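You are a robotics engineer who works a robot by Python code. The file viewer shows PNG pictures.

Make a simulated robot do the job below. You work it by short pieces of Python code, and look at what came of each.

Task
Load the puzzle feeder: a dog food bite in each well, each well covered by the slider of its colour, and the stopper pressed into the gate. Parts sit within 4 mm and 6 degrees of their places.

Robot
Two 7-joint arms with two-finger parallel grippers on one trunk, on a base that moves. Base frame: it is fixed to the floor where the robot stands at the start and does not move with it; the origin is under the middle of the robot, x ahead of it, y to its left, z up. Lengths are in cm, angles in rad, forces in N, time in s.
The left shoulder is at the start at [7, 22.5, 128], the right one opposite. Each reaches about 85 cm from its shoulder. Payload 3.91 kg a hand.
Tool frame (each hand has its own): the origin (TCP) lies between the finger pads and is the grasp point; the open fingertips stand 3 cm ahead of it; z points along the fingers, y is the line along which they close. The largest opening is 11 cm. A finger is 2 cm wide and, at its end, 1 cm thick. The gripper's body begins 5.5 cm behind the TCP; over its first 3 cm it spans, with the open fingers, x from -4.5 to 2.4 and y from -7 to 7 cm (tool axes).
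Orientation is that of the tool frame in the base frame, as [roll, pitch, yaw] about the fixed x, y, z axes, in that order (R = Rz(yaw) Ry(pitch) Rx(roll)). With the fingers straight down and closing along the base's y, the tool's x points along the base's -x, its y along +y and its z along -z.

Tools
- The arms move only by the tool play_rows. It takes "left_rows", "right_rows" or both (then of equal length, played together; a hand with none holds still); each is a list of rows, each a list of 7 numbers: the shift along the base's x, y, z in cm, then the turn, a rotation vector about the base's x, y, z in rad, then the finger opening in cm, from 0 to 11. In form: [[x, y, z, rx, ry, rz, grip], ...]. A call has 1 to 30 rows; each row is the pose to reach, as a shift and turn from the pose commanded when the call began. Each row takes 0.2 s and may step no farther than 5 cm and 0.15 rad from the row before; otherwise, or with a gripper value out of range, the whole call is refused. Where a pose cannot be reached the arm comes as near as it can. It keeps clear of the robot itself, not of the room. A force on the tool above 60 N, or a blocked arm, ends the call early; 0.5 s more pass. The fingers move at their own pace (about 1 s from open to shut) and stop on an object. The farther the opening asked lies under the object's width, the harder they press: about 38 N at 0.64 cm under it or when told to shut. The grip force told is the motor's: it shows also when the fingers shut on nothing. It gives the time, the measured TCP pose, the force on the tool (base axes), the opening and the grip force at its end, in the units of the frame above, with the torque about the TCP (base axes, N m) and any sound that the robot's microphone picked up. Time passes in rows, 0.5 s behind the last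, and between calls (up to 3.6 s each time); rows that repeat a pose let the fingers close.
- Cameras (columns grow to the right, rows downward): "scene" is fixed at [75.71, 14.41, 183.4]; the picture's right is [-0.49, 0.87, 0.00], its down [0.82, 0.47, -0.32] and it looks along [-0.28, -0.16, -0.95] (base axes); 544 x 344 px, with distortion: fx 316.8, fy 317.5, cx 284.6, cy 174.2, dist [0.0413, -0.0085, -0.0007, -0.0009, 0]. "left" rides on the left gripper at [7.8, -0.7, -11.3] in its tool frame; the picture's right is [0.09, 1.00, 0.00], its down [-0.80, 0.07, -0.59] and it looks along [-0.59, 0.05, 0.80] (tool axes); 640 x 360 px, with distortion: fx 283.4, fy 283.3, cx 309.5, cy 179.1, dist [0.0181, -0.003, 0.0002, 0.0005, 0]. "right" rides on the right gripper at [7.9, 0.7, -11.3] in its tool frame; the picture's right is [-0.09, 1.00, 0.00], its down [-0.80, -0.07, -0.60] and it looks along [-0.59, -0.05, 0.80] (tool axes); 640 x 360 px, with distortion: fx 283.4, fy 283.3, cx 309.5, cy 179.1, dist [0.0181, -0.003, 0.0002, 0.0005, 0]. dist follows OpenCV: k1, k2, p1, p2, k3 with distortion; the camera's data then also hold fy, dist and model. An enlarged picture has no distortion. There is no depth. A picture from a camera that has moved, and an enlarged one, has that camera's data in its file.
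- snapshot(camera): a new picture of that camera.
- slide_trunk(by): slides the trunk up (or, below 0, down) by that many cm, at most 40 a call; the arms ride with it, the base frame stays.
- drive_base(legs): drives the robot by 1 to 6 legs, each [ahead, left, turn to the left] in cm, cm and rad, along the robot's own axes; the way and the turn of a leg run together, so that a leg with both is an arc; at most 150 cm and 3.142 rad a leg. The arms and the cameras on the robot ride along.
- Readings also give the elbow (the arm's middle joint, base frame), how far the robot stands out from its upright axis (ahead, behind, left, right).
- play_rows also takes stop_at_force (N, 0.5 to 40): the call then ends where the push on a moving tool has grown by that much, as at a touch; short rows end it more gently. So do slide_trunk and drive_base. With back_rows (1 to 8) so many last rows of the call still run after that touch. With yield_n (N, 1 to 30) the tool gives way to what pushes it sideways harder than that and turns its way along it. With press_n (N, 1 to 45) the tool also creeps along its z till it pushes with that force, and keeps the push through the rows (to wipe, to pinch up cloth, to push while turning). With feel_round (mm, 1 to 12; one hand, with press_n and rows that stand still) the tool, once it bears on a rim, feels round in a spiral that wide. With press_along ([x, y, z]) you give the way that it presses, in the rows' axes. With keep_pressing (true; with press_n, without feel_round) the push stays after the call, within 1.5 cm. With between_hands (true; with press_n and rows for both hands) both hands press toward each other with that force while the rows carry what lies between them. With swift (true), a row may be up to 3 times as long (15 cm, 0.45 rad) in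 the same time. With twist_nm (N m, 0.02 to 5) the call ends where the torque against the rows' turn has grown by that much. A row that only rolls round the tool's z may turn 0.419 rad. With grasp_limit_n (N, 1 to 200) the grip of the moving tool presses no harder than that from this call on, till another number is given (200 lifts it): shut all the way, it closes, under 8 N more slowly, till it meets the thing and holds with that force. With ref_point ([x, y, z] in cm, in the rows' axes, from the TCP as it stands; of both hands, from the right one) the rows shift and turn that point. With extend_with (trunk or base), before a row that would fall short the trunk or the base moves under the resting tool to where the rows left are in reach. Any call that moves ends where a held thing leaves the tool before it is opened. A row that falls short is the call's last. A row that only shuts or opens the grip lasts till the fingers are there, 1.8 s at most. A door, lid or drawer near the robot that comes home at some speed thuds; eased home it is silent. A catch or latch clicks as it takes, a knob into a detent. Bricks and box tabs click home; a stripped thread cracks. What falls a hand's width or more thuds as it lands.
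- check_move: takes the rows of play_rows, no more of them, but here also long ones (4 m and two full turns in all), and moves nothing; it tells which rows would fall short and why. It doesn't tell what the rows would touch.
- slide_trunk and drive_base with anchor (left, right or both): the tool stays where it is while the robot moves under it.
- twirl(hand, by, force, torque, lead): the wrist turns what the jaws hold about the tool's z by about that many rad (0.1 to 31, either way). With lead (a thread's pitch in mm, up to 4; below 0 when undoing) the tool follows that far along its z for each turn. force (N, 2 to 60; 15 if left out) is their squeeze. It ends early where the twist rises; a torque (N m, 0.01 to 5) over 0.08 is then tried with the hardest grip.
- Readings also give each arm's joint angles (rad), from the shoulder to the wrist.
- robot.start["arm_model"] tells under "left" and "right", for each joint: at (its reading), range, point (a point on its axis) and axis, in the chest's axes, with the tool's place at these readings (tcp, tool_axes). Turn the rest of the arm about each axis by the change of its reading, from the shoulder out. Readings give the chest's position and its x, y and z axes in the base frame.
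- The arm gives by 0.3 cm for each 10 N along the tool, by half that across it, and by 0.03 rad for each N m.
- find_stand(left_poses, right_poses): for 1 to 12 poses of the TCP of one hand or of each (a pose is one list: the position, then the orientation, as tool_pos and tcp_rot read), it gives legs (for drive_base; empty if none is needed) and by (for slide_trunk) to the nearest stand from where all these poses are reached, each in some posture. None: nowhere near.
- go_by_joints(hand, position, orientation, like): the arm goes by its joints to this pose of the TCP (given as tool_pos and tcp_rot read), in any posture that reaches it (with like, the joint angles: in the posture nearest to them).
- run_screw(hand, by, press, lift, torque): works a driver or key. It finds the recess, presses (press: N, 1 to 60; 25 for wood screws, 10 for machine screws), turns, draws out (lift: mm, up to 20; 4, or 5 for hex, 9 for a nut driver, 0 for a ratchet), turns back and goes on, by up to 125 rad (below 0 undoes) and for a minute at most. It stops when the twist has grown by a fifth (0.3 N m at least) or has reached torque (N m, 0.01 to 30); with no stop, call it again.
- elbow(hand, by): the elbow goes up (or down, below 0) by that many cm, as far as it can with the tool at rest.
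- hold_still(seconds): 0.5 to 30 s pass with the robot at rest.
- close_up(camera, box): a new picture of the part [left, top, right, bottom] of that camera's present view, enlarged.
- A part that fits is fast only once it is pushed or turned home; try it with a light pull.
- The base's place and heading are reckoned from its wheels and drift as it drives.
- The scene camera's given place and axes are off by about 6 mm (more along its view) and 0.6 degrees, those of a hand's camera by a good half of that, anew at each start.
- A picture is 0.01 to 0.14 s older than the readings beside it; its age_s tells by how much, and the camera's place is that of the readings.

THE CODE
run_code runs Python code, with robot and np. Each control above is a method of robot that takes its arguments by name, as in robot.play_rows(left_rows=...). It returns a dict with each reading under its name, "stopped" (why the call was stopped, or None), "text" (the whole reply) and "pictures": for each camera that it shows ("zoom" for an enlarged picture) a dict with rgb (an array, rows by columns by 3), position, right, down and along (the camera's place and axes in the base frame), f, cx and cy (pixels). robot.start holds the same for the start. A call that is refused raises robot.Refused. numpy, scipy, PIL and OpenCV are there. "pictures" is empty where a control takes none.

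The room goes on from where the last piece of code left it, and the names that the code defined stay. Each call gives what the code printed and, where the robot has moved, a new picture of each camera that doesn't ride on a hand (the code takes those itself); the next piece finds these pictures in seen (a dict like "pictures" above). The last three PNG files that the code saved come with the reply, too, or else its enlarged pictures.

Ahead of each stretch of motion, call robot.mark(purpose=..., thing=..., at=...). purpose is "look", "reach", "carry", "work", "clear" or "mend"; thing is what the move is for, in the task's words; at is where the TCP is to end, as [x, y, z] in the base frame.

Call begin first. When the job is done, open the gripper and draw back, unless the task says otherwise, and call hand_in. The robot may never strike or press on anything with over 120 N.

Request:
begin()

```text
The code runs in /workdir/runs/start0.
t: 0.0
left_tool_pos: [49.93, 13.38, 113.1]
left_tcp_rot: [-3.14, 0.001, 3.141]
left_ft_force: [0.2, 0.2, 0.0]
left_torque: [-0.01, -0.02, -0.03]
left_grip_width: 10.99
left_grip_force: 0.0
left_joint angles: [2.096, 0.515, -1.913, 1.662, -1.461, 0.442, 2.663]
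left_elbow: [30.69, 35.45, 141.33]
right_tool_pos: [40.87, -34.33, 120.99]
right_tcp_rot: [-3.141, -0.001, -3.14]
right_ft_force: [-0.1, 0.4, 0.3]
right_torque: [-0.01, 0.0, 0.01]
right_grip_width: 10.99
right_grip_force: 0.1
right_joint angles: [-0.171, 2.313, 0.401, 1.958, -1.388, 0.726, 2.25]
right_elbow: [12.16, -44.27, 147.98]
trunk travel left (down, up): [-77.5, 16.5]
robot x, y, heading: [0.08, -0.1, -0.004]
stands out: [54.9, 26.5, 43.0, 52.3]
chest position: [0.44, -0.03, 127.99]
chest axes: [[1.0, 0.0, -0.0038], [0.0, 1.0, 0.0008], [0.0038, -0.0008, 1.0]]
at 0 s; pictures: scene
```

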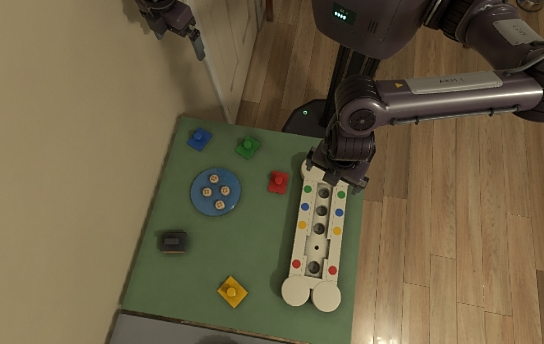

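```python
import numpy as np, cv2
from PIL import Image
print(robot.start.keys())
for k,v in robot.start.items():
    if k not in ('pictures','text'): print(k,v)
print({k:(v if k!='rgb' else v.shape) for k,v in robot.start['pictures']['scene'].items()})
a=robot.close_up(camera='scene',box=[260,140,390,320])
Image.fromarray(a['pictures']['zoom']['rgb']).save('a.png')
print(a['text'])
print({k:(v if k!='rgb' else v.shape) for k,v in a['pictures']['zoom'].items()})
b=robot.snapshot(camera='left')
Image.fromarray(b['pictures']['left']['rgb']).save('b.png')
c=robot.snapshot(camera='right')
Image.fromarray(c['pictures']['right']['rgb']).save('c.png')
print(b['text'])
```

```text
dict_keys(['stopped', 'text', 't', 'left_tool_pos', 'left_tcp_rot', 'left_ft_force', 'left_torque', 'left_grip_width', 'left_grip_force', 'left_joint angles', 'left_elbow', 'right_tool_pos', 'right_tcp_rot', 'right_ft_force', 'right_torque', 'right_grip_width', 'right_grip_force', 'right_joint angles', 'right_elbow', 'trunk travel left (down, up)', 'robot x, y, heading', 'stands out', 'chest position', 'chest axes', 'pictures', 'arm_model'])
stopped None
t 0.0
left_tool_pos [49.93, 13.38, 113.1]
left_tcp_rot [-3.14, 0.001, 3.141]
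left_ft_force [0.2, 0.2, 0.0]
left_torque [-0.01, -0.02, -0.03]
left_grip_width 10.99
left_grip_force 0.0
left_joint angles [2.096, 0.515, -1.913, 1.662, -1.461, 0.442, 2.663]
left_elbow [30.69, 35.45, 141.33]
right_tool_pos [40.87, -34.33, 120.99]
right_tcp_rot [-3.141, -0.001, -3.14]
right_ft_force [-0.1, 0.4, 0.3]
right_torque [-0.01, 0.0, 0.01]
right_grip_width 10.99
right_grip_force 0.1
right_joint angles [-0.171, 2.313, 0.401, 1.958, -1.388, 0.726, 2.25]
right_elbow [12.16, -44.27, 147.98]
trunk travel left (down, up) [-77.5, 16.5]
robot x, y, heading [0.08, -0.1, -0.004]
stands out [54.9, 26.5, 43.0, 52.3]
chest position [0.44, -0.03, 127.99]
chest axes [[1.0, 0.0, -0.0038], [0.0, 1.0, 0.0008], [0.0038, -0.0008, 1.0]]
arm_model {'left': {'at': [2.09544, 0.5147, -1.91323, 1.66068, -1.46154, 0.4407, 2.66267], 'range': [[-1.15192, 2.96706], [-0.40143, 2.56563], [-2.56563, 2.56563], [0.03491, 2.51327], [-1.46608, 1.46608], [-2.00713, 2.00713], [-3.00197, 3.00197]], 'point': [[6.51, 15.61, 0.03], [6.51, 22.61, 0.03], [13.28, 27.04, 3.97], [30.21, 35.74, 13.07], [46.05, 12.04, 11.23], [48.94, 13.51, 4.47], [48.98, 13.51, -1.03]], 'axis': [[0.0, -1.0, 0.0008], [-0.5041, 0.0007, 0.8636], [-0.7517, -0.4926, -0.4384], [0.3322, 0.2915, -0.8971], [-0.7998, -0.417, -0.4317], [-0.4607, 0.8876, -0.0039], [-0.0067, 0.0008, 1.0]], 'slides': [False, False, False, False, False, False, False], 'tcp': [49.07, 13.5, -14.53], 'tool_axes': [[-1.0, 0.0002, -0.0067], [0.0002, 1.0, -0.0008], [0.0067, -0.0008, -1.0]]}, 'right': {'at': [-0.17017, 2.31274, 0.40143, 1.95861, -1.38789, 0.72588, 2.24938], 'range': [[-1.15192, 2.96706], [-0.40143, 2.56563], [-2.56563, 2.56563], [0.03491, 2.51327], [-1.46608, 1.46608], [-2.00713, 2.00713], [-3.00197, 3.00197]], 'point': [[6.51, -15.39, 0.06], [6.51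, -22.39, 0.06], [7.52, -29.02, 6.07], [11.78, -43.96, 20.34], [36.72, -30.22, 17.95], [39.88, -34.1, 12.36], [39.91, -34.1, 6.86]], 'axis': [[0.0, -1.0, 0.0008], [-0.9862, 0.0001, 0.1656], [0.1119, -0.7366, 0.667], [-0.2729, 0.6226, 0.7334], [0.465, -0.582, 0.6671], [0.7785, 0.6276, 0.005], [0.0067, -0.0004, -1.0]], 'slides': [False, False, False, False, False, False, False], 'tcp': [40.0, -34.1, -6.64], 'tool_axes': [[-1.0, 0.0, -0.0067], [0.0, 1.0, -0.0004], [0.0067, -0.0004, -1.0]]}}
{'position': array([ 75.71,  14.41, 183.4 ]), 'right': array([-0.4932,  0.8699,  0.    ]), 'down': array([ 0.8247,  0.4675, -0.3184]), 'along': array([-0.277, -0.157, -0.948]), 'f': 316.8, 'cx': 284.6, 'cy': 174.2, 'fy': 317.5, 'dist': array([ 0.0413, -0.0085, -0.0007, -0.0009,  0.    ]), 'model': 'radial', 'age_s': 0.124, 'rgb': (344, 544, 3)}
1.94 times; it has an f, cx and cy of its own
{'position': array([ 75.71,  14.41, 183.4 ]), 'right': array([-0.4932,  0.8699,  0.    ]), 'down': array([ 0.8247,  0.4675, -0.3184]), 'along': array([-0.277, -0.157, -0.948]), 'f': 613.6, 'cx': 194.1, 'cy': 65.9, 'age_s': 0.124, 'rgb': (346, 544, 3)}
taken
at 0 s; pictures: a.png, b.png, c.png
```

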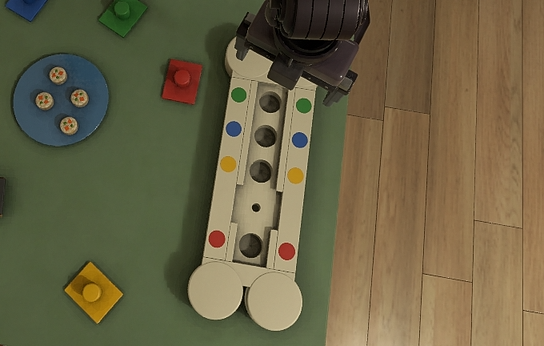

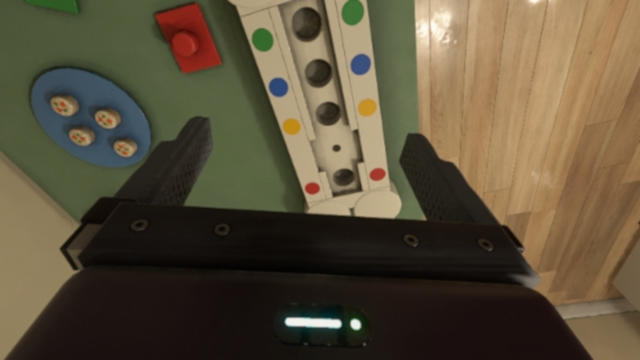

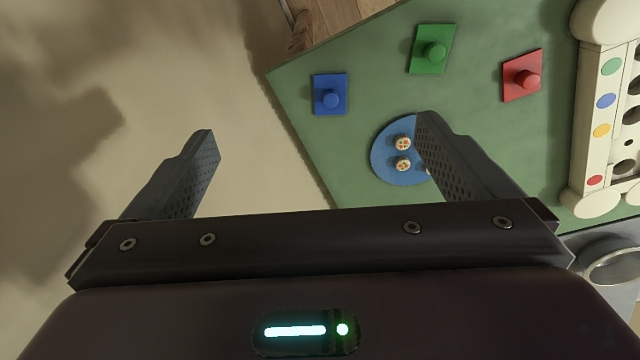

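```python
P={}
def zoom(cam,box,name=None,scale=1):
    r=robot.close_up(camera=cam,box=box)
    p=r['pictures']['zoom']
    if name:
        P[name]=p
        im=Image.fromarray(p['rgb'])
        if scale!=1: im=im.resize((int(im.width*scale),int(im.height*scale)),Image.LANCZOS)
        im.save(name+'.png')
    print(name,r['text'],p['rgb'].shape,p['f'],p['cx'],p['cy'])
    return p
P['L0']=b['pictures']['left'];P['R0']=c['pictures']['right'];P['S0']=robot.start['pictures']['scene']
zoom('scene',[270,225,365,285],'s_gate',2)
zoom('scene',[140,215,260,310],'s_stop',2)
zoom('scene',[175,120,300,220],'s_parts',2)
```

```text
s_gate 5.74 times; it has an f, cx and cy of its own (346, 544, 3) 1819.1 83.4 -288.7
s_stop 3.67 times; it has an f, cx and cy of its own (346, 544, 3) 1161.7 579.1 -148.2
s_parts 3.47 times; it has an f, cx and cy of its own (346, 544, 3) 1097.9 434.1 187.2
at 0 s; pictures: s_gate.png, s_stop.png, s_parts.png
```

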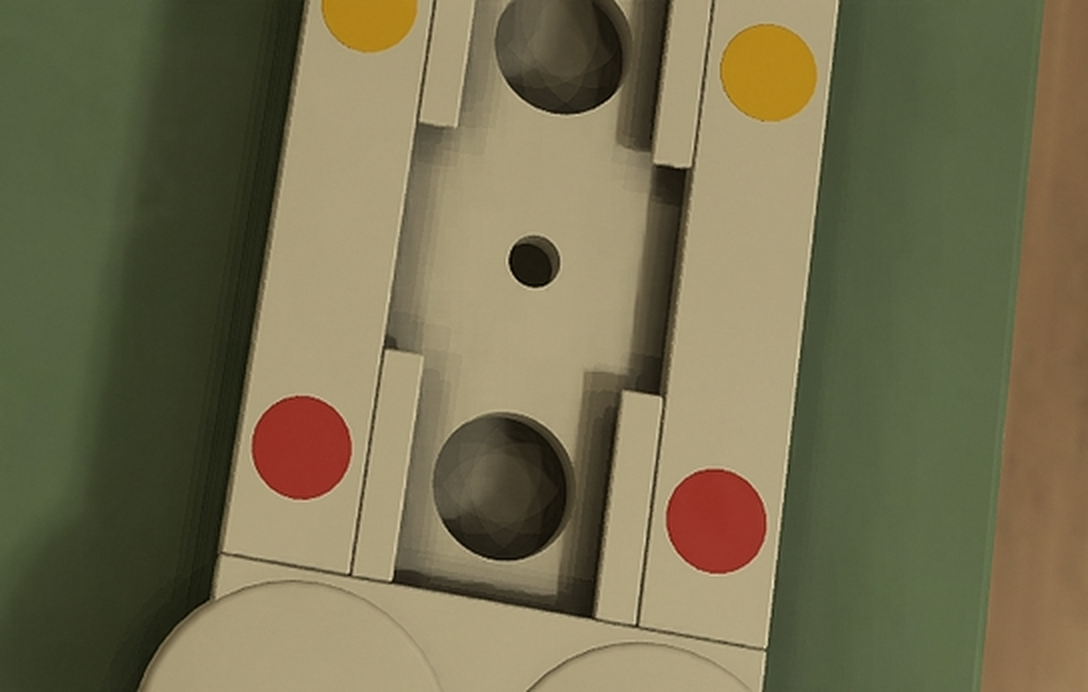

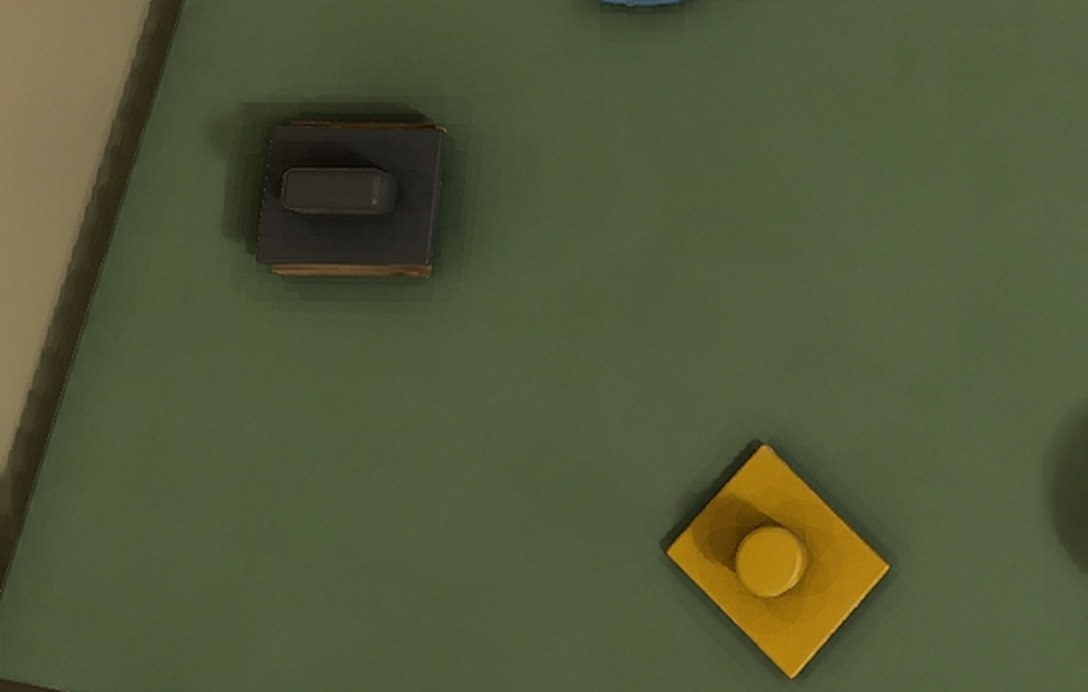

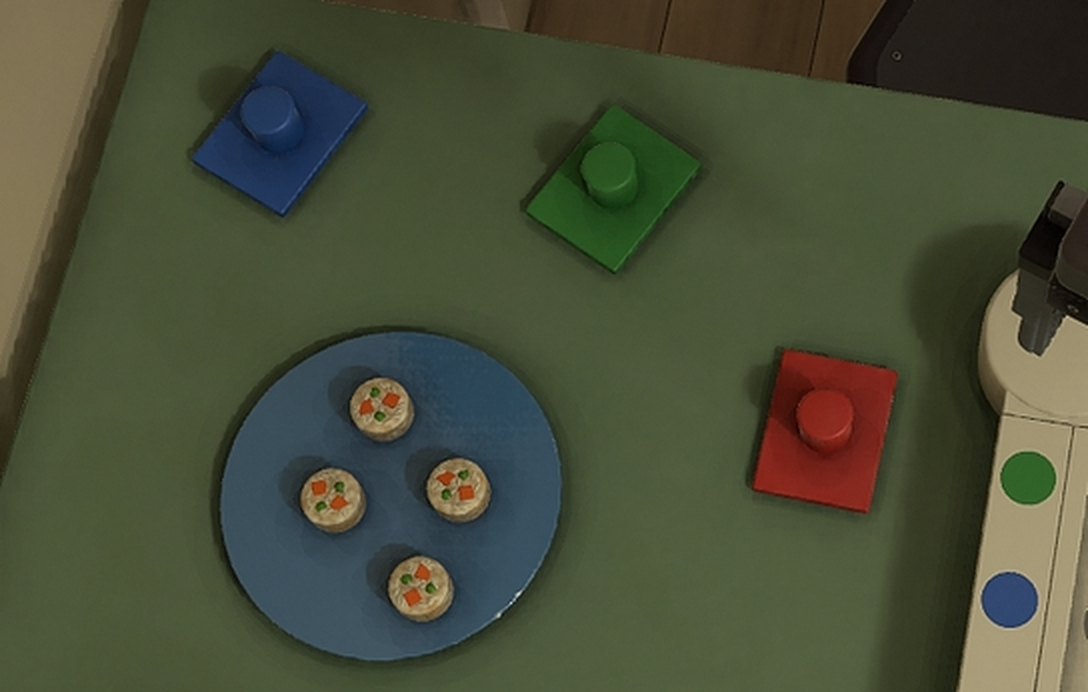

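```python
zoom('left',[220,0,420,112],'l_top',2)
zoom('left',[240,110,420,220],'l_gate',2)
zoom('left',[20,0,240,175],'l_parts',2)
for k in ['L0','R0']:
    print({kk:vv for kk,vv in P[k].items() if kk!='rgb'})
```

```text
l_top 3.21 times; it has an f, cx and cy of its own (358, 640, 3) 909.7 286.7 572.1
l_gate 3.26 times; it has an f, cx and cy of its own (358, 640, 3) 923.8 253.7 225.1
l_parts 2.06 times; it has an f, cx and cy of its own (358, 640, 3) 584.2 673.9 366.7
{'position': array([ 42.1 ,  12.59, 124.31]), 'right': array([-8.970e-02,  9.959e-01,  3.000e-04]), 'down': array([0.8018, 0.0721, 0.5932]), 'along': array([ 0.5908,  0.0535, -0.8051]), 'f': 283.4, 'cx': 309.5, 'cy': 179.1, 'fy': 283.3, 'dist': array([ 0.0181, -0.003 ,  0.0002,  0.0005,  0.    ]), 'model': 'radial', 'age_s': 0.032}
{'position': array([ 33.1 , -33.74, 132.23]), 'right': array([8.830e-02, 9.961e-01, 9.000e-04]), 'down': array([ 0.8022, -0.0716,  0.5926]), 'along': array([ 0.5904, -0.0516, -0.8054]), 'f': 283.4, 'cx': 309.5, 'cy': 179.1, 'fy': 283.3, 'dist': array([ 0.0181, -0.003 ,  0.0002,  0.0005,  0.    ]), 'model': 'radial', 'age_s': 0.046}
at 0 s; pictures: l_top.png, l_gate.png, l_parts.png
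```

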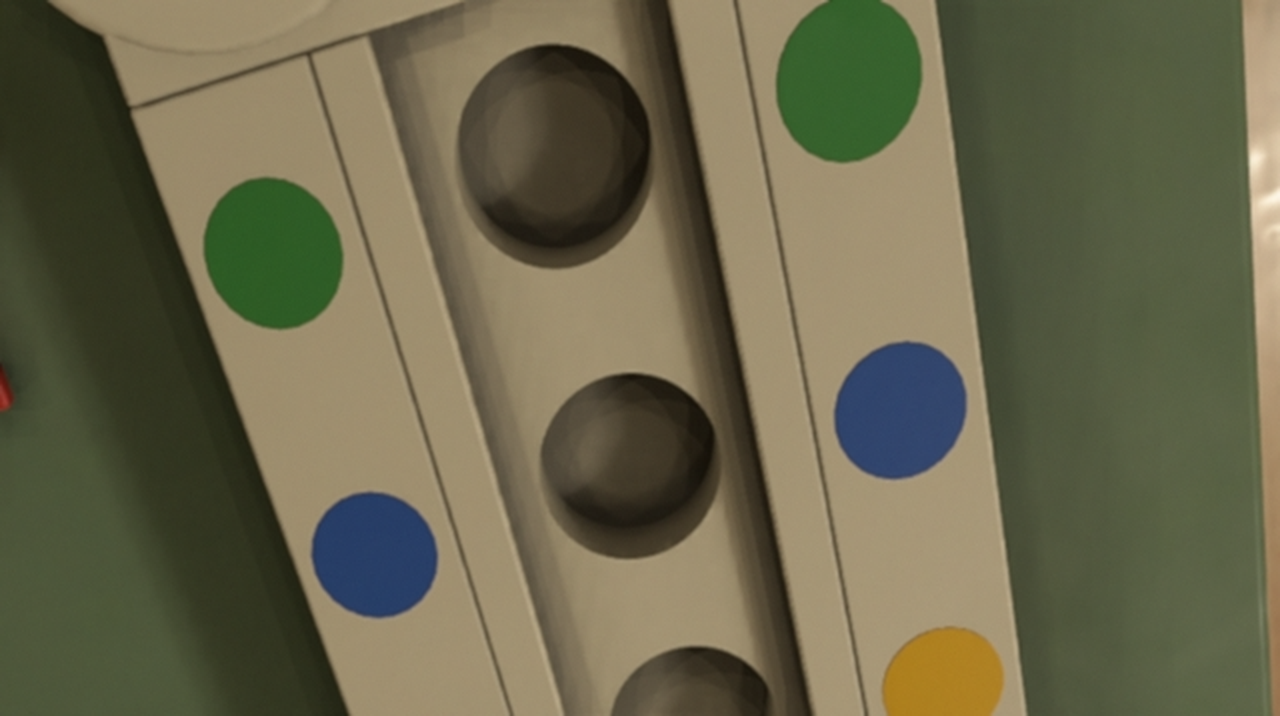

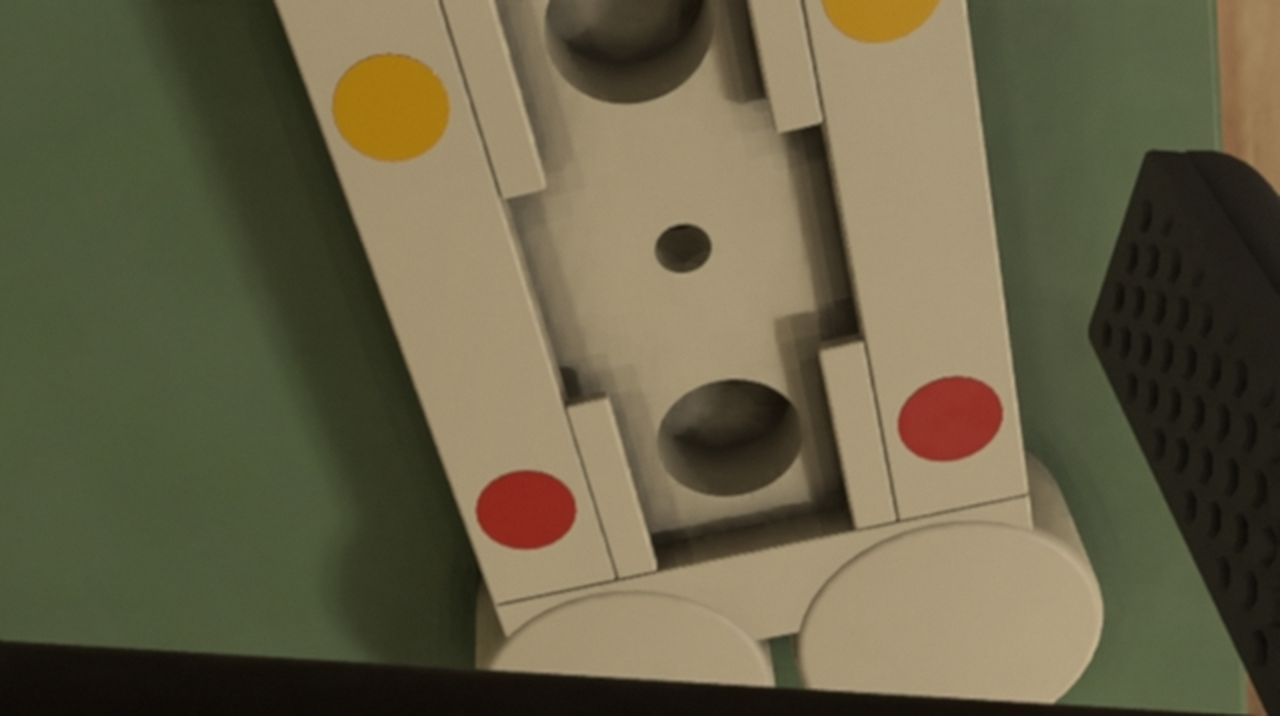

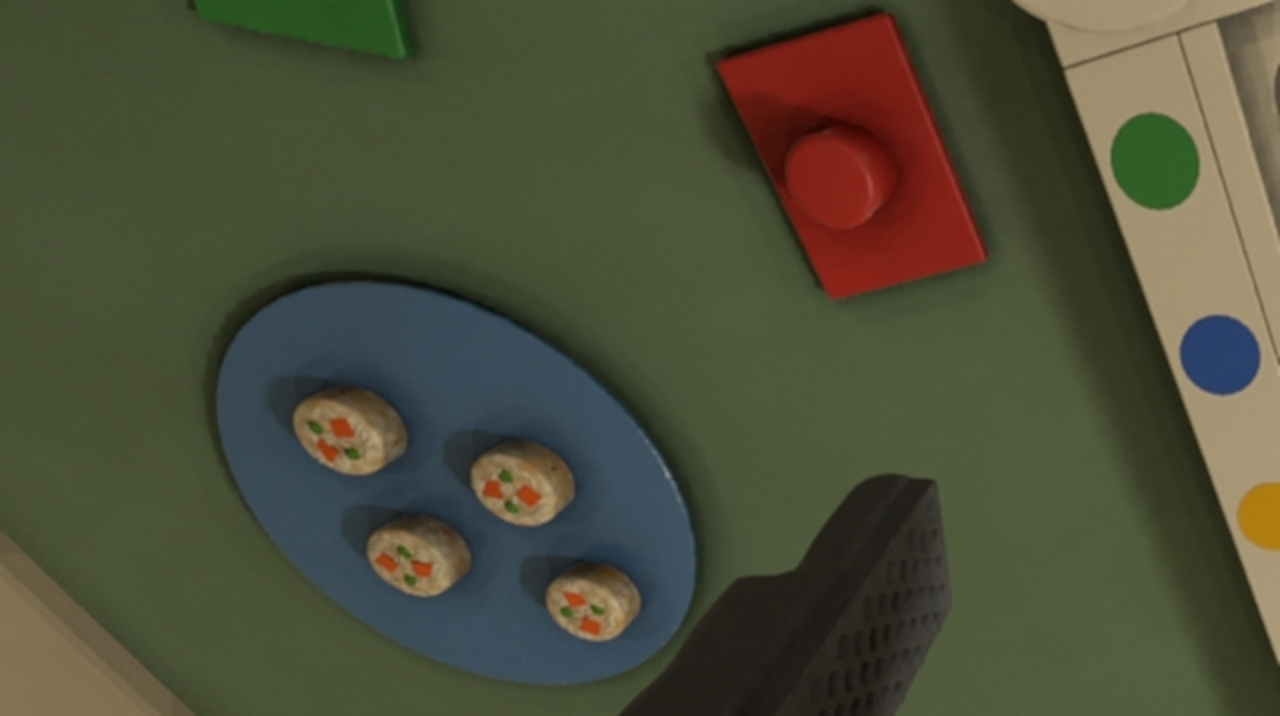

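```python
zoom('right',[300,10,470,125],'r_parts',2)
zoom('right',[480,0,640,220],'r_feed',2)
zoom('scene',[275,165,365,240],'s_top',2)
```

```text
r_parts 3.13 times; it has an f, cx and cy of its own (358, 640, 3) 887.4 85.2 526.8
r_feed 1.65 times; it has an f, cx and cy of its own (358, 640, 3) 466.6 101.6 291.4
s_top 4.63 times; it has an f, cx and cy of its own (346, 544, 3) 1465.4 108.4 42.2
at 0 s; pictures: r_parts.png, r_feed.png, s_top.png
```

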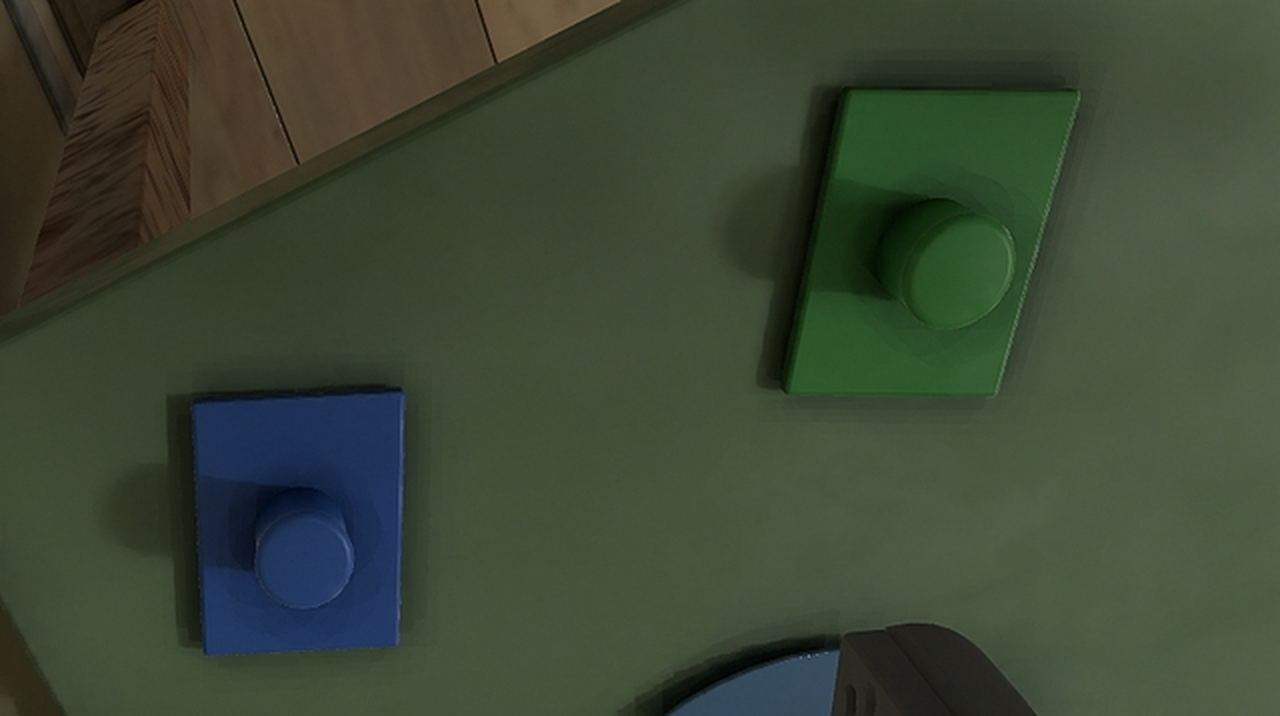

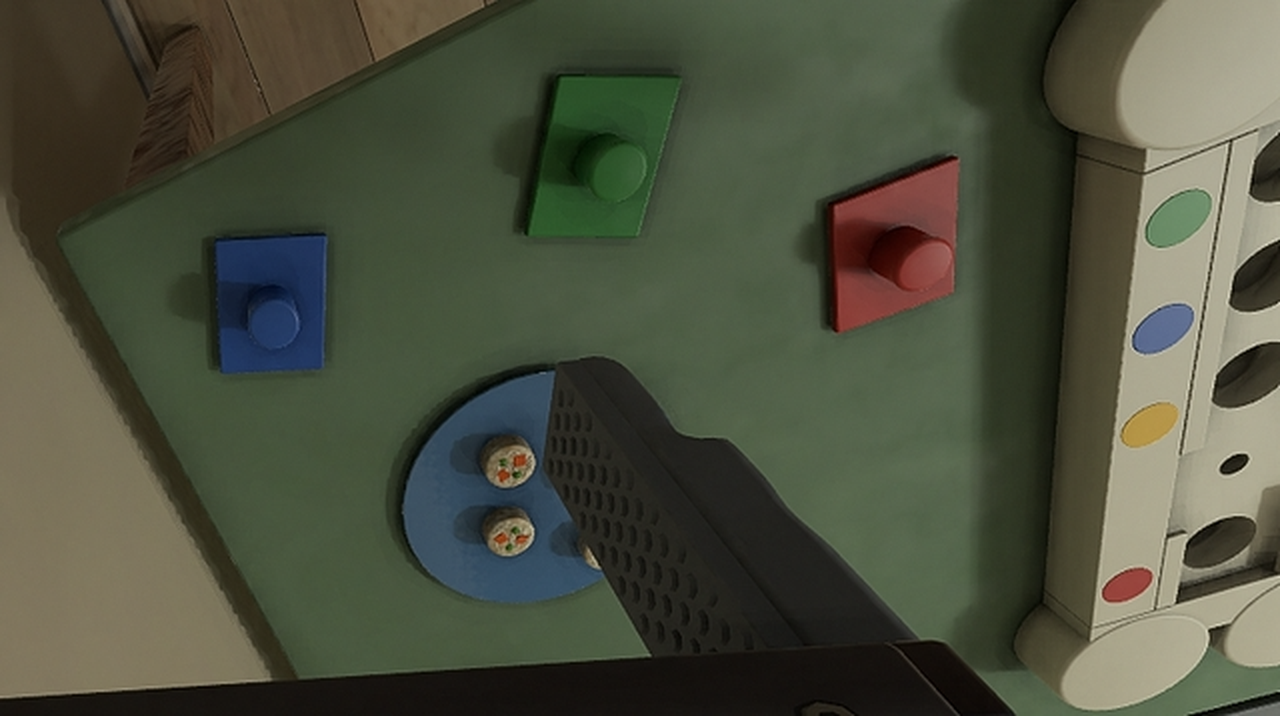

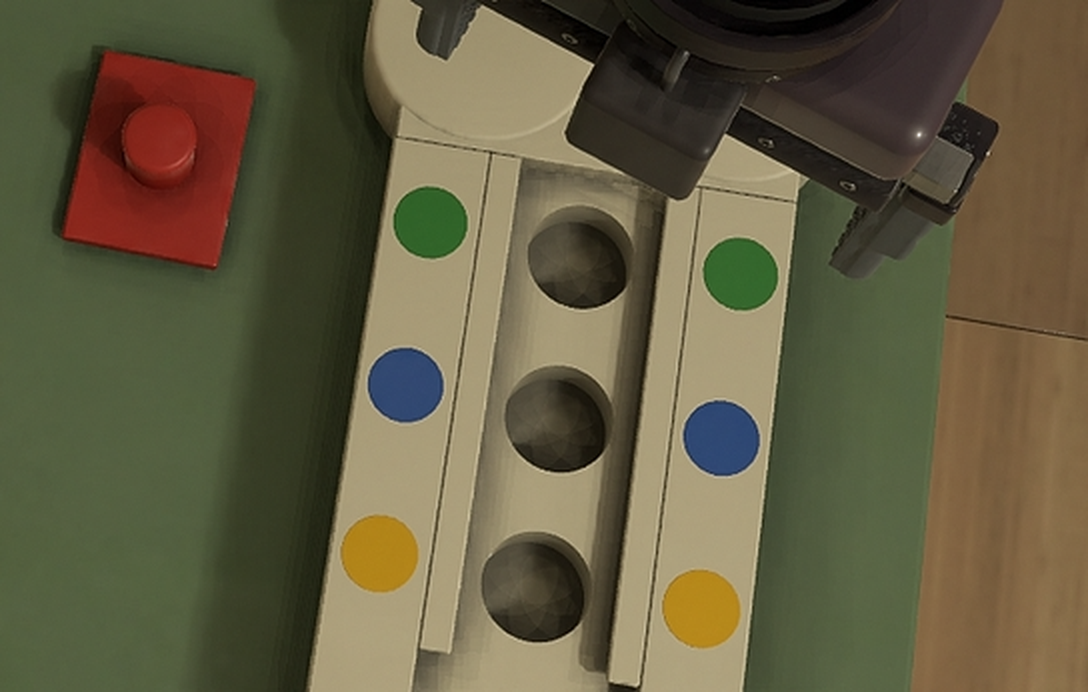

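```python
from scipy.spatial.transform import Rotation as Rot
from scipy.optimize import least_squares
np.set_printoptions(precision=3,suppress=True,linewidth=150)
def camR(p):
    M=np.array([p['right'],p['down'],p['along']],float).T
    U,S,Vt=np.linalg.svd(M); return U@Vt
def norm_uv(p,uv):
    uv=np.array(uv,float).reshape(-1,2)
    K=np.array([[p['f'],0,p['cx']],[0,p.get('fy',p['f']),p['cy']],[0,0,1]])
    if 'dist' in p and p['dist'] is not None:
        return cv2.undistortPoints(uv.reshape(-1,1,2),K,np.array(p['dist'],float)).reshape(-1,2)
    return (uv-[p['cx'],p['cy']])/p['f']
def ray(p,uv,s=1):
    uv=(np.array(uv,float)+0.5)/s-0.5
    n=norm_uv(p,uv)[0]
    d=camR(p)@np.array([n[0],n[1],1.0]); return np.array(p['position'],float),d/np.linalg.norm(d)
def tri(rays):
    A=np.zeros((3,3));b=np.zeros(3)
    for o,d in rays:
        M=np.eye(3)-np.outer(d,d);A+=M;b+=M@o
    x=np.linalg.solve(A,b)
    return x,[round(float(np.linalg.norm(np.cross(x-o,d))),2) for o,d in rays]
def onz(p,uv,z,s=1):
    o,d=ray(p,uv,s); return o+d*(z-o[2])/d[2]
obs={
 'gL':{'s_top':(430,222),'l_top':(273,253),'r_feed':(1178,218)},
 'bL':{'s_top':(405,385),'l_top':(374,554),'r_feed':(1163,328)},
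 'yL':{'s_top':(379,553),'l_gate':(391,107),'r_feed':(1149,425)},
 'rL':{'s_gate':(301,447),'l_gate':(526,509),'r_feed':(1127,584)},
 'gR':{'s_top':(740,274),'l_top':(849,78)},
 'bR':{'s_top':(721,438),'l_top':(900,410)},
 'rR':{'s_gate':(716,521),'l_gate':(950,418)},
 'hole':{'s_gate':(534,261),'l_gate':(683,248),'r_feed':(1234,464)},
 'wr':{'s_gate':(504,486),'l_gate':(729,437),'r_feed':(1220,542)},
 'wg':{'s_top':(581,257),'l_top':(555,156)},
 'wb':{'s_top':(558,418),'l_top':(630,465)},
 'g1':{'s_gate':(420,123),'l_gate':(504,198)},
 'g2':{'s_gate':(692,167),'l_gate':(821,124)},
 'g3':{'s_gate':(662,396),'l_gate':(863,341)},
 'g4':{'s_gate':(386,350),'l_gate':(567,405),'r_feed':(1168,537)},
 'redA':{'s_parts':(784,349),'l_parts':(717,63),'r_feed':(833,205)},
 'redB':{'s_parts':(897,369),'l_parts':(891,14),'r_feed':(958,156)},
 'redC':{'s_parts':(868,510),'l_parts':(986,259),'r_feed':(954,293)},
 'redD':{'s_parts':(754,488),'l_parts':(832,298),'r_feed':(838,332)},
 'redK':{'s_parts':(825,417),'l_parts':(830,180),'r_feed':(926,264)},
 'grA':{'s_parts':(616,104),'r_parts':(846,89)},
 'grB':{'s_parts':(701,162),'r_parts':(1079,91)},
 'grC':{'s_parts':(613,268),'r_parts':(997,394)},
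 'grD':{'s_parts':(526,208),'r_parts':(787,393)},
 'grK':{'s_parts':(608,168),'r_parts':(959,271)},
 'blA':{'s_parts':(279,50),'r_parts':(195,405)},
 'blB':{'s_parts':(367,103),'r_parts':(404,392)},
 'blC':{'s_parts':(282,211),'r_parts':(399,646)},
 'blD':{'s_parts':(193,157),'r_parts':(205,654)},
 'blK':{'s_parts':(268,112),'r_parts':(304,560)},
 'b1':{'s_parts':(380,405),'l_parts':(338,435),'r_feed':(513,467)},
 'b2':{'s_parts':(457,486),'l_parts':(512,487)},
 'b3':{'s_parts':(331,496),'l_parts':(409,561),'r_feed':(511,537)},
 'b4':{'s_parts':(419,585),'l_parts':(585,607)},
}
X={}
for k,o in obs.items():
    x,e=tri([ray(P[n],uv,2) for n,uv in o.items()]); X[k]=x; print(k,x,e)
```

```text
gL [48.684  7.779 89.617] [0.5, 0.23, 0.5]
bL [53.876  9.692 89.597] [0.55, 0.15, 0.51]
yL [59.086 11.594 89.578] [0.59, 0.13, 0.5]
rL [69.506 15.44  89.459] [0.66, 0.12, 0.56]
gR [45.39  17.326 89.359] [0.17, 0.17]
bR [50.586 19.244 89.161] [0.18, 0.18]
rR [66.353 25.057 88.744] [0.2, 0.2]
hole [62.516 18.324 88.512] [0.6, 0.07, 0.54]
wr [67.703 20.259 88.473] [0.67, 0.15, 0.61]
wg [47.126 12.499 88.082] [0.22, 0.22]
wb [52.345 14.381 87.936] [0.24, 0.24]
g1 [61.392 14.02  88.821] [0.23, 0.23]
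g2 [58.947 20.541 89.043] [0.17, 0.17]
g3 [64.344 22.525 88.842] [0.22, 0.22]
g4 [66.384 16.122 89.435] [0.65, 0.1, 0.57]
redA [47.887 -5.297 85.971] [0.56, 0.34, 0.5]
redB [46.171 -0.195 85.985] [0.55, 0.4, 0.48]
redC [52.688  1.963 86.101] [0.56, 0.25, 0.47]
redD [54.353 -3.099 85.953] [0.58, 0.26, 0.5]
redK [50.304 -1.613 88.263] [0.58, 0.21, 0.55]
grA [ 41.019 -19.032  86.283] [0.34, 0.34]
grB [ 41.58  -13.789  86.395] [0.42, 0.42]
grC [ 48.336 -14.491  86.488] [0.49, 0.49]
grD [ 47.813 -19.73   86.477] [0.45, 0.45]
grK [ 44.744 -16.749  88.562] [0.47, 0.47]
blA [ 46.767 -34.632  86.521] [0.48, 0.48]
blB [ 46.96  -29.359  86.433] [0.49, 0.49]
blC [ 53.731 -29.619  86.534] [0.53, 0.53]
blD [ 53.525 -34.951  86.44 ] [0.53, 0.53]
blK [ 50.301 -32.184  88.506] [0.52, 0.52]
b1 [ 59.855 -19.517  87.546] [0.7, 0.31, 0.51]
b2 [ 61.585 -15.     86.746] [0.35, 0.35]
b3 [ 64.553 -19.085  87.426] [0.7, 0.31, 0.49]
b4 [ 66.298 -13.938  86.736] [0.37, 0.37]
at 0 s; pictures: none, as the robot has not moved
```

```python
camof=lambda n:{'s':'scene','l':'left','r':'right'}[n[0].lower()]
corr={c:np.zeros(6) for c in ['scene','left','right']}   # in camera axes: dt(3), drot(3)
def pose(p,cam,cr=None):
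    c=(cr or corr)[cam]; R=camR(p)
    return np.array(p['position'],float)+R@c[:3], R@Rot.from_rotvec(c[3:]).as_matrix()
def cray(n,uv,s=1,cr=None):
    p=P[n]; o,R=pose(p,camof(n),cr)
    m=norm_uv(p,(np.array(uv,float)+0.5)/s-0.5)[0]
    d=R@np.array([m[0],m[1],1.]); return o,d/np.linalg.norm(d)
def conz(n,uv,z,s=1):
    o,d=cray(n,uv,s); return o+d*(z-o[2])/d[2]
keys=list(obs)
NO=[(i,n,norm_uv(P[n],(np.array(uv,float)+0.5)/2-0.5)[0]) for i,k in enumerate(keys) for n,uv in obs[k].items()]
groups=[['gL','bL','yL','rL','gR','bR','rR','g1','g2','g3','g4'],['hole','wr','wg','wb'],[a+b for a in ['red','gr','bl'] for b in 'ABCD'],['redK','grK','blK'],['b1','b2','b3','b4']]
def res(v):
    cr={'scene':v[0:6],'left':v[6:12],'right':v[12:18]}
    Xs=v[18:].reshape(-1,3); r=[]
    PS={n:pose(P[n],camof(n),cr) for n in set(o[1] for o in NO)}
    for i,n,m in NO:
        o,R=PS[n]; q=R.T@(Xs[i]-o)
        r+=list((q[:2]/q[2]-m)*P[n]['f']/0.8)
    r+=list(v[0:3]/[0.4,0.4,0.7])+list(v[3:6]/0.007)+list(v[6:9]/0.25)+list(v[9:12]/0.004)+list(v[12:15]/0.25)+list(v[15:18]/0.004)
    for g in groups:
        z=np.array([Xs[keys.index(k),2] for k in g]); r+=list((z-z.mean())/0.03)
    return np.array(r)
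v0=np.r_[np.zeros(18),np.concatenate([X[k] for k in keys])]
s=least_squares(res,v0,loss='soft_l1')
v=s.x; corr={'scene':v[0:6],'left':v[6:12],'right':v[12:18]}
print(corr, s.cost)
for i,k in enumerate(keys): X[k]=v[18+3*i:21+3*i]; print(k,X[k])
zt=X['redA'][2]
for k,uv in dict(yA=(766,445),yB=(889,567),yC=(792,678),yD=(668,551)).items():
    X[k]=conz('s_stop',uv,zt,2); print(k,X[k])
X['yK']=conz('s_stop',(769,562),X['redK'][2],2);print(X['yK'])
for z in (87,88,89):
    c=[conz('s_stop',uv,z,2) for uv in [(273,127),(442,129),(430,264),(257,262)]]
    print(z,np.array(c),[np.linalg.norm(c[i]-c[i-1]) for i in range(4)])
for uv in [(178,116),(120,308),(352,330),(363,200)]: print('table',conz('S0',uv,zt-0.5))
```

```text
{'scene': array([ 0.162,  0.067,  0.341, -0.003,  0.004, -0.005]), 'left': array([ 0.072, -0.022, -0.357, -0.001,  0.002,  0.003]), 'right': array([-0.108,  0.08 ,  0.285, -0.001, -0.007,  0.001])} 19.554784594274363
gL [48.799  7.977 88.878]
bL [54.058  9.906 88.874]
yL [59.331 11.832 88.873]
rL [69.839 15.691 88.869]
gR [45.21  17.765 88.869]
bR [50.475 19.688 88.87 ]
rR [66.258 25.481 88.866]
hole [62.804 18.655 87.781]
wr [68.046 20.588 87.776]
wg [46.981 12.883 87.772]
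wb [52.239 14.794 87.772]
g1 [61.304 14.423 88.865]
g2 [58.893 20.976 88.882]
g3 [64.266 22.957 88.873]
g4 [66.692 16.383 88.856]
redA [47.971 -5.22  85.375]
redB [46.278 -0.045 85.368]
redC [52.833  2.092 85.38 ]
redD [54.498 -3.021 85.373]
redK [50.382 -1.56  87.608]
grA [ 41.171 -18.958  85.369]
grB [ 41.71  -13.577  85.377]
grC [ 48.546 -14.257  85.387]
grD [ 48.025 -19.585  85.383]
grK [ 44.891 -16.562  87.598]
blA [ 46.941 -34.689  85.378]
blB [ 47.121 -29.333  85.375]
blC [ 54.008 -29.596  85.385]
blD [ 53.761 -34.995  85.38 ]
blK [ 50.473 -32.18   87.594]
b1 [ 59.982 -19.577  87.014]
b2 [ 61.436 -14.437  87.005]
b3 [ 64.694 -19.089  87.002]
b4 [ 66.131 -13.367  87.003]
yA [82.057  0.745 85.375]
yB [83.509  7.435 85.375]
yC [88.816  6.301 85.375]
yD [87.331 -0.447 85.375]
[85.467  3.491 87.608]
87 [[ 81.516 -23.296  87.   ]
 [ 78.146 -17.247  87.   ]
 [ 82.813 -14.529  87.   ]
 [ 86.203 -20.611  87.   ]] [np.float64(5.4014806499858485), np.float64(6.925292256986964), np.float64(5.400900934011295), np.float64(6.962079481658979)]
88 [[ 81.455 -22.903  88.   ]
 [ 78.119 -16.916  88.   ]
 [ 82.738 -14.227  88.   ]
 [ 86.092 -20.245  88.   ]] [np.float64(5.34524747975399), np.float64(6.85319514813339), np.float64(5.344673799025936), np.float64(6.889599392211491)]
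89 [[ 81.393 -22.509  89.   ]
 [ 78.093 -16.585  89.   ]
 [ 82.663 -13.924  89.   ]
 [ 85.982 -19.879  89.   ]] [np.float64(5.2890143095221385), np.float64(6.781098039279828), np.float64(5.288446664040568), np.float64(6.817119302764013)]
table [ 46.936 -43.529  84.875]
table [104.432 -21.703  84.875]
table [77.249 37.766 84.875]
table [42.037 24.681 84.875]
at 0 s; pictures: none, as the robot has not moved
```

```python
zoom('scene',[130,0,420,185],'s_room',2)
zoom('scene',[145,222,200,262],'s_stop2',2)
def Rtool(yaw_deg,tilt=0):
    # yaw 0: tool x=-X, y=+Y, z=-Z
    return Rot.from_euler('z',yaw_deg,degrees=True)*Rot.from_euler('y',tilt,degrees=True)*Rot.from_matrix(np.diag([-1.,1,-1]))
def P6(p,yaw): return list(map(float,p))+list(map(float,Rtool(yaw).as_euler('xyz')))
for hand in ['left','right']:
    for yawg in [20,-70,110]:
        poses=[P6([62.8,18.7,92],yawg),P6([68,20.6,92],yawg),P6([47,12.9,92],yawg),P6([85.5,3.5,89],yawg+57 if yawg<50 else yawg-123),P6([82,-18.8,91],yawg+9),P6([50.5,-32,89],yawg+67 if yawg<0 else yawg-113)]
        try:
            r=robot.find_stand(**{hand+'_poses':poses}); print(hand,yawg,r['text'])
        except Exception as e: print(hand,yawg,e)
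```

```text
s_room 1.89 times; it has an f, cx and cy of its own (346, 544, 3) 599.1 289.3 324.8
s_stop2 8.68 times; it has an f, cx and cy of its own (346, 544, 3) 2750.4 1237.0 -411.0
left 20 legs: [[15.0, -22.5, 0.0], [0.0, 0.0, -0.524]]
by: -10.0
left -70 legs: [[15.0, -15.0, 0.0], [0.0, 0.0, -1.047]]
by: 0.0
left 110 legs: [[15.0, -15.0, 0.0], [0.0, 0.0, -1.047]]
by: 0.0
right 20 legs: [[22.5, -15.0, 0.0], [0.0, 0.0, 1.047]]
by: 0.0
right -70 legs: [[7.5, -7.5, 0.0], [0.0, 0.0, 1.047]]
by: -10.0
right 110 legs: [[7.5, -7.5, 0.0], [0.0, 0.0, 1.047]]
by: -10.0
at 0 s; pictures: scene, s_room.png, s_stop2.png
```

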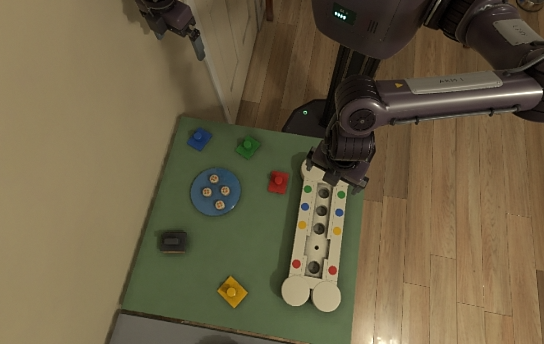

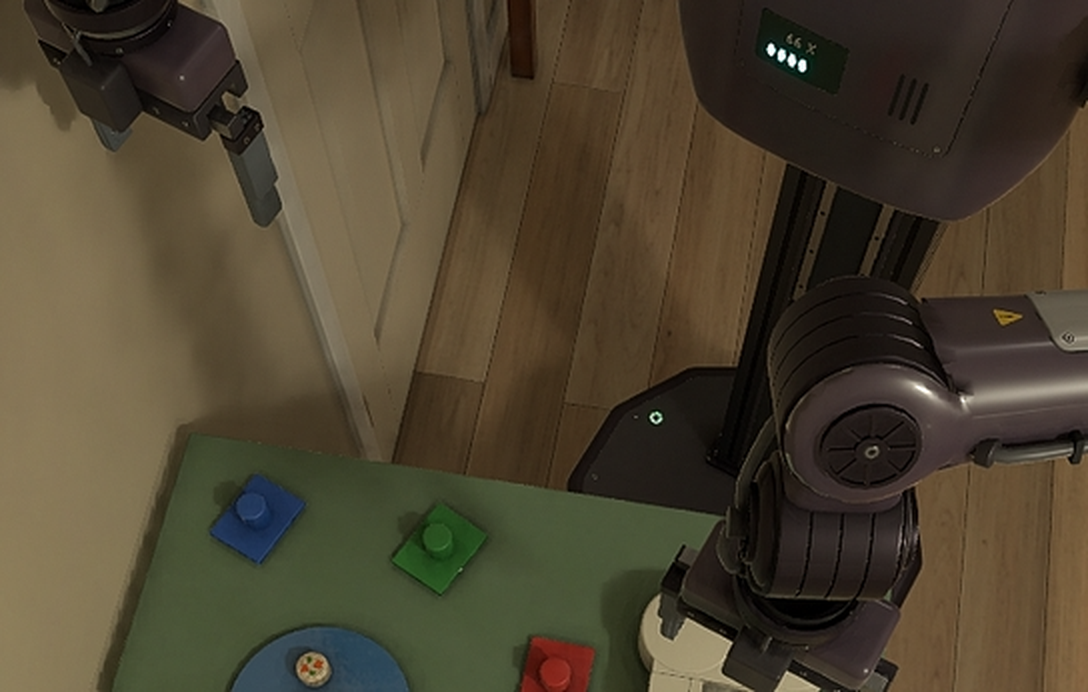

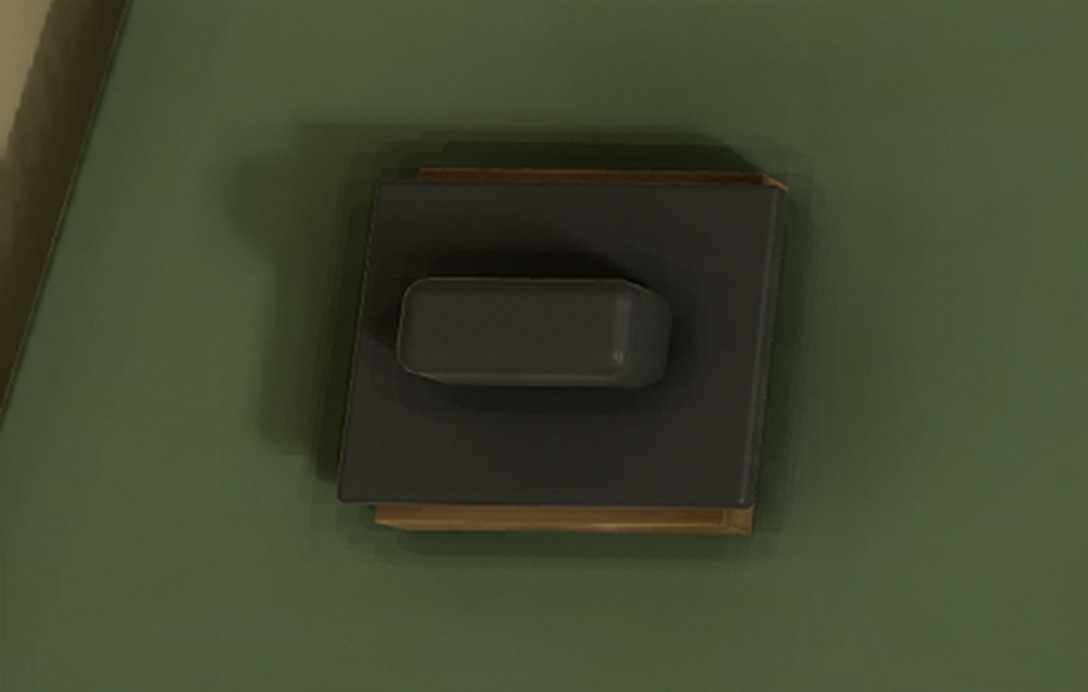

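```python
zT=84.8
e1=conz('s_room',(190,435),zT,2);e2=conz('s_room',(725,514),zT,2);print(e1,e2)
l1=conz('S0',(363,200),zT);l2=conz('S0',(352,330),zT)
A=np.array([(e2-e1)[:2],(l1-l2)[:2]]).T; t=np.linalg.solve(A,(l1-e1)[:2]); corner=e1+t[0]*(e2-e1);print('corner',corner)
for uv in [(160,40),(200,25),(213,60),(185,30)]: print('leg foot',conz('r_feed',uv,0,2))
for uv in [(130,185),(165,168),(213,140)]: print('leg at',[conz('r_feed',uv,z,2) for z in (60,70,80)])
for uv in [(570,485),(610,408),(685,368),(920,560),(898,605)]: print('base',[conz('s_room',uv,z,2) for z in (15,25,35)])
for uv in [(480,115),(415,372),(395,460)]: print('wall foot',conz('s_room',uv,0,2))
zoom('right',[250,0,380,72],'r_leg',2)
zoom('scene',[270,90,400,190],'s_base',2)
AM=robot.start['arm_model']
def fk(hand,q):
    m=AM[hand]; R=np.eye(3); t=np.zeros(3); pts=[];axs=[]
    for i in range(7):
        a=np.array(m['axis'][i]);a=a/np.linalg.norm(a);p=np.array(m['point'][i])
        pts.append(R@p+t);axs.append(R@a)
        Ri=Rot.from_rotvec(a*(q[i]-m['at'][i])).as_matrix()
        t=R@(p-Ri@p)+t; R=R@Ri
    return R@np.array(m['tcp'])+t, R@np.array(m['tool_axes']).T, np.array(pts), np.array(axs)
for h in ['left','right']:
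    p,R,pts,axs=fk(h,AM[h]['at']); print(h,p,np.linalg.norm(np.diff(np.vstack([pts,p]),axis=0),axis=1))
```

```text
[ 46.649 -42.5    84.8  ] [29.209  3.75  84.8  ]
corner [23.858 17.943 84.8  ]
leg foot [ 47.005 -41.039   0.   ]
leg foot [ 45.877 -35.987   0.   ]
leg foot [ 49.763 -34.735   0.   ]
leg foot [ 46.232 -37.865   0.   ]
leg at [array([ 49.72 , -41.071,  60.   ]), array([ 47.444, -40.071,  70.   ]), array([ 45.168, -39.071,  80.   ])]
leg at [array([ 48.802, -38.391,  60.   ]), array([ 46.654, -37.763,  70.   ]), array([ 44.505, -37.135,  80.   ])]
leg at [array([ 47.269, -34.776,  60.   ]), array([ 45.333, -34.65 ,  70.   ]), array([ 43.397, -34.524,  80.   ])]
base [array([  3.873, -27.017,  15.   ]), array([  8.14 , -24.545,  25.   ]), array([ 12.408, -22.072,  35.   ])]
base [array([-10.976, -28.239,  15.   ]), array([ -5.825, -25.694,  25.   ]), array([ -0.674, -23.149,  35.   ])]
base [array([-23.31 , -21.355,  15.   ]), array([-17.425, -19.22 ,  25.   ]), array([-11.54 , -17.085,  35.   ])]
base [array([-11.724,  25.328,  15.   ]), array([-6.528, 24.686, 25.   ]), array([-1.332, 24.043, 35.   ])]
base [array([-3.418, 25.514, 15.   ]), array([ 1.283, 24.86 , 25.   ]), array([ 5.984, 24.207, 35.   ])]
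wall foot [-61.019 -83.966   0.   ]
wall foot [ -7.92  -64.992   0.   ]
wall foot [  8.225 -58.823   0.   ]
r_leg 4.94 times; it has an f, cx and cy of its own (358, 640, 3) 1399.8 293.0 882.5
s_base 3.47 times; it has an f, cx and cy of its own (346, 544, 3) 1100.6 97.7 290.7
left [ 49.07  13.5  -14.53] [ 7.     8.999 21.098 28.565  7.497  5.5   13.5  ]
right [ 40.   -34.1   -6.64] [ 7.     9.005 21.095 28.575  7.503  5.5   13.5  ]
at 0 s; pictures: r_leg.png, s_base.png
```

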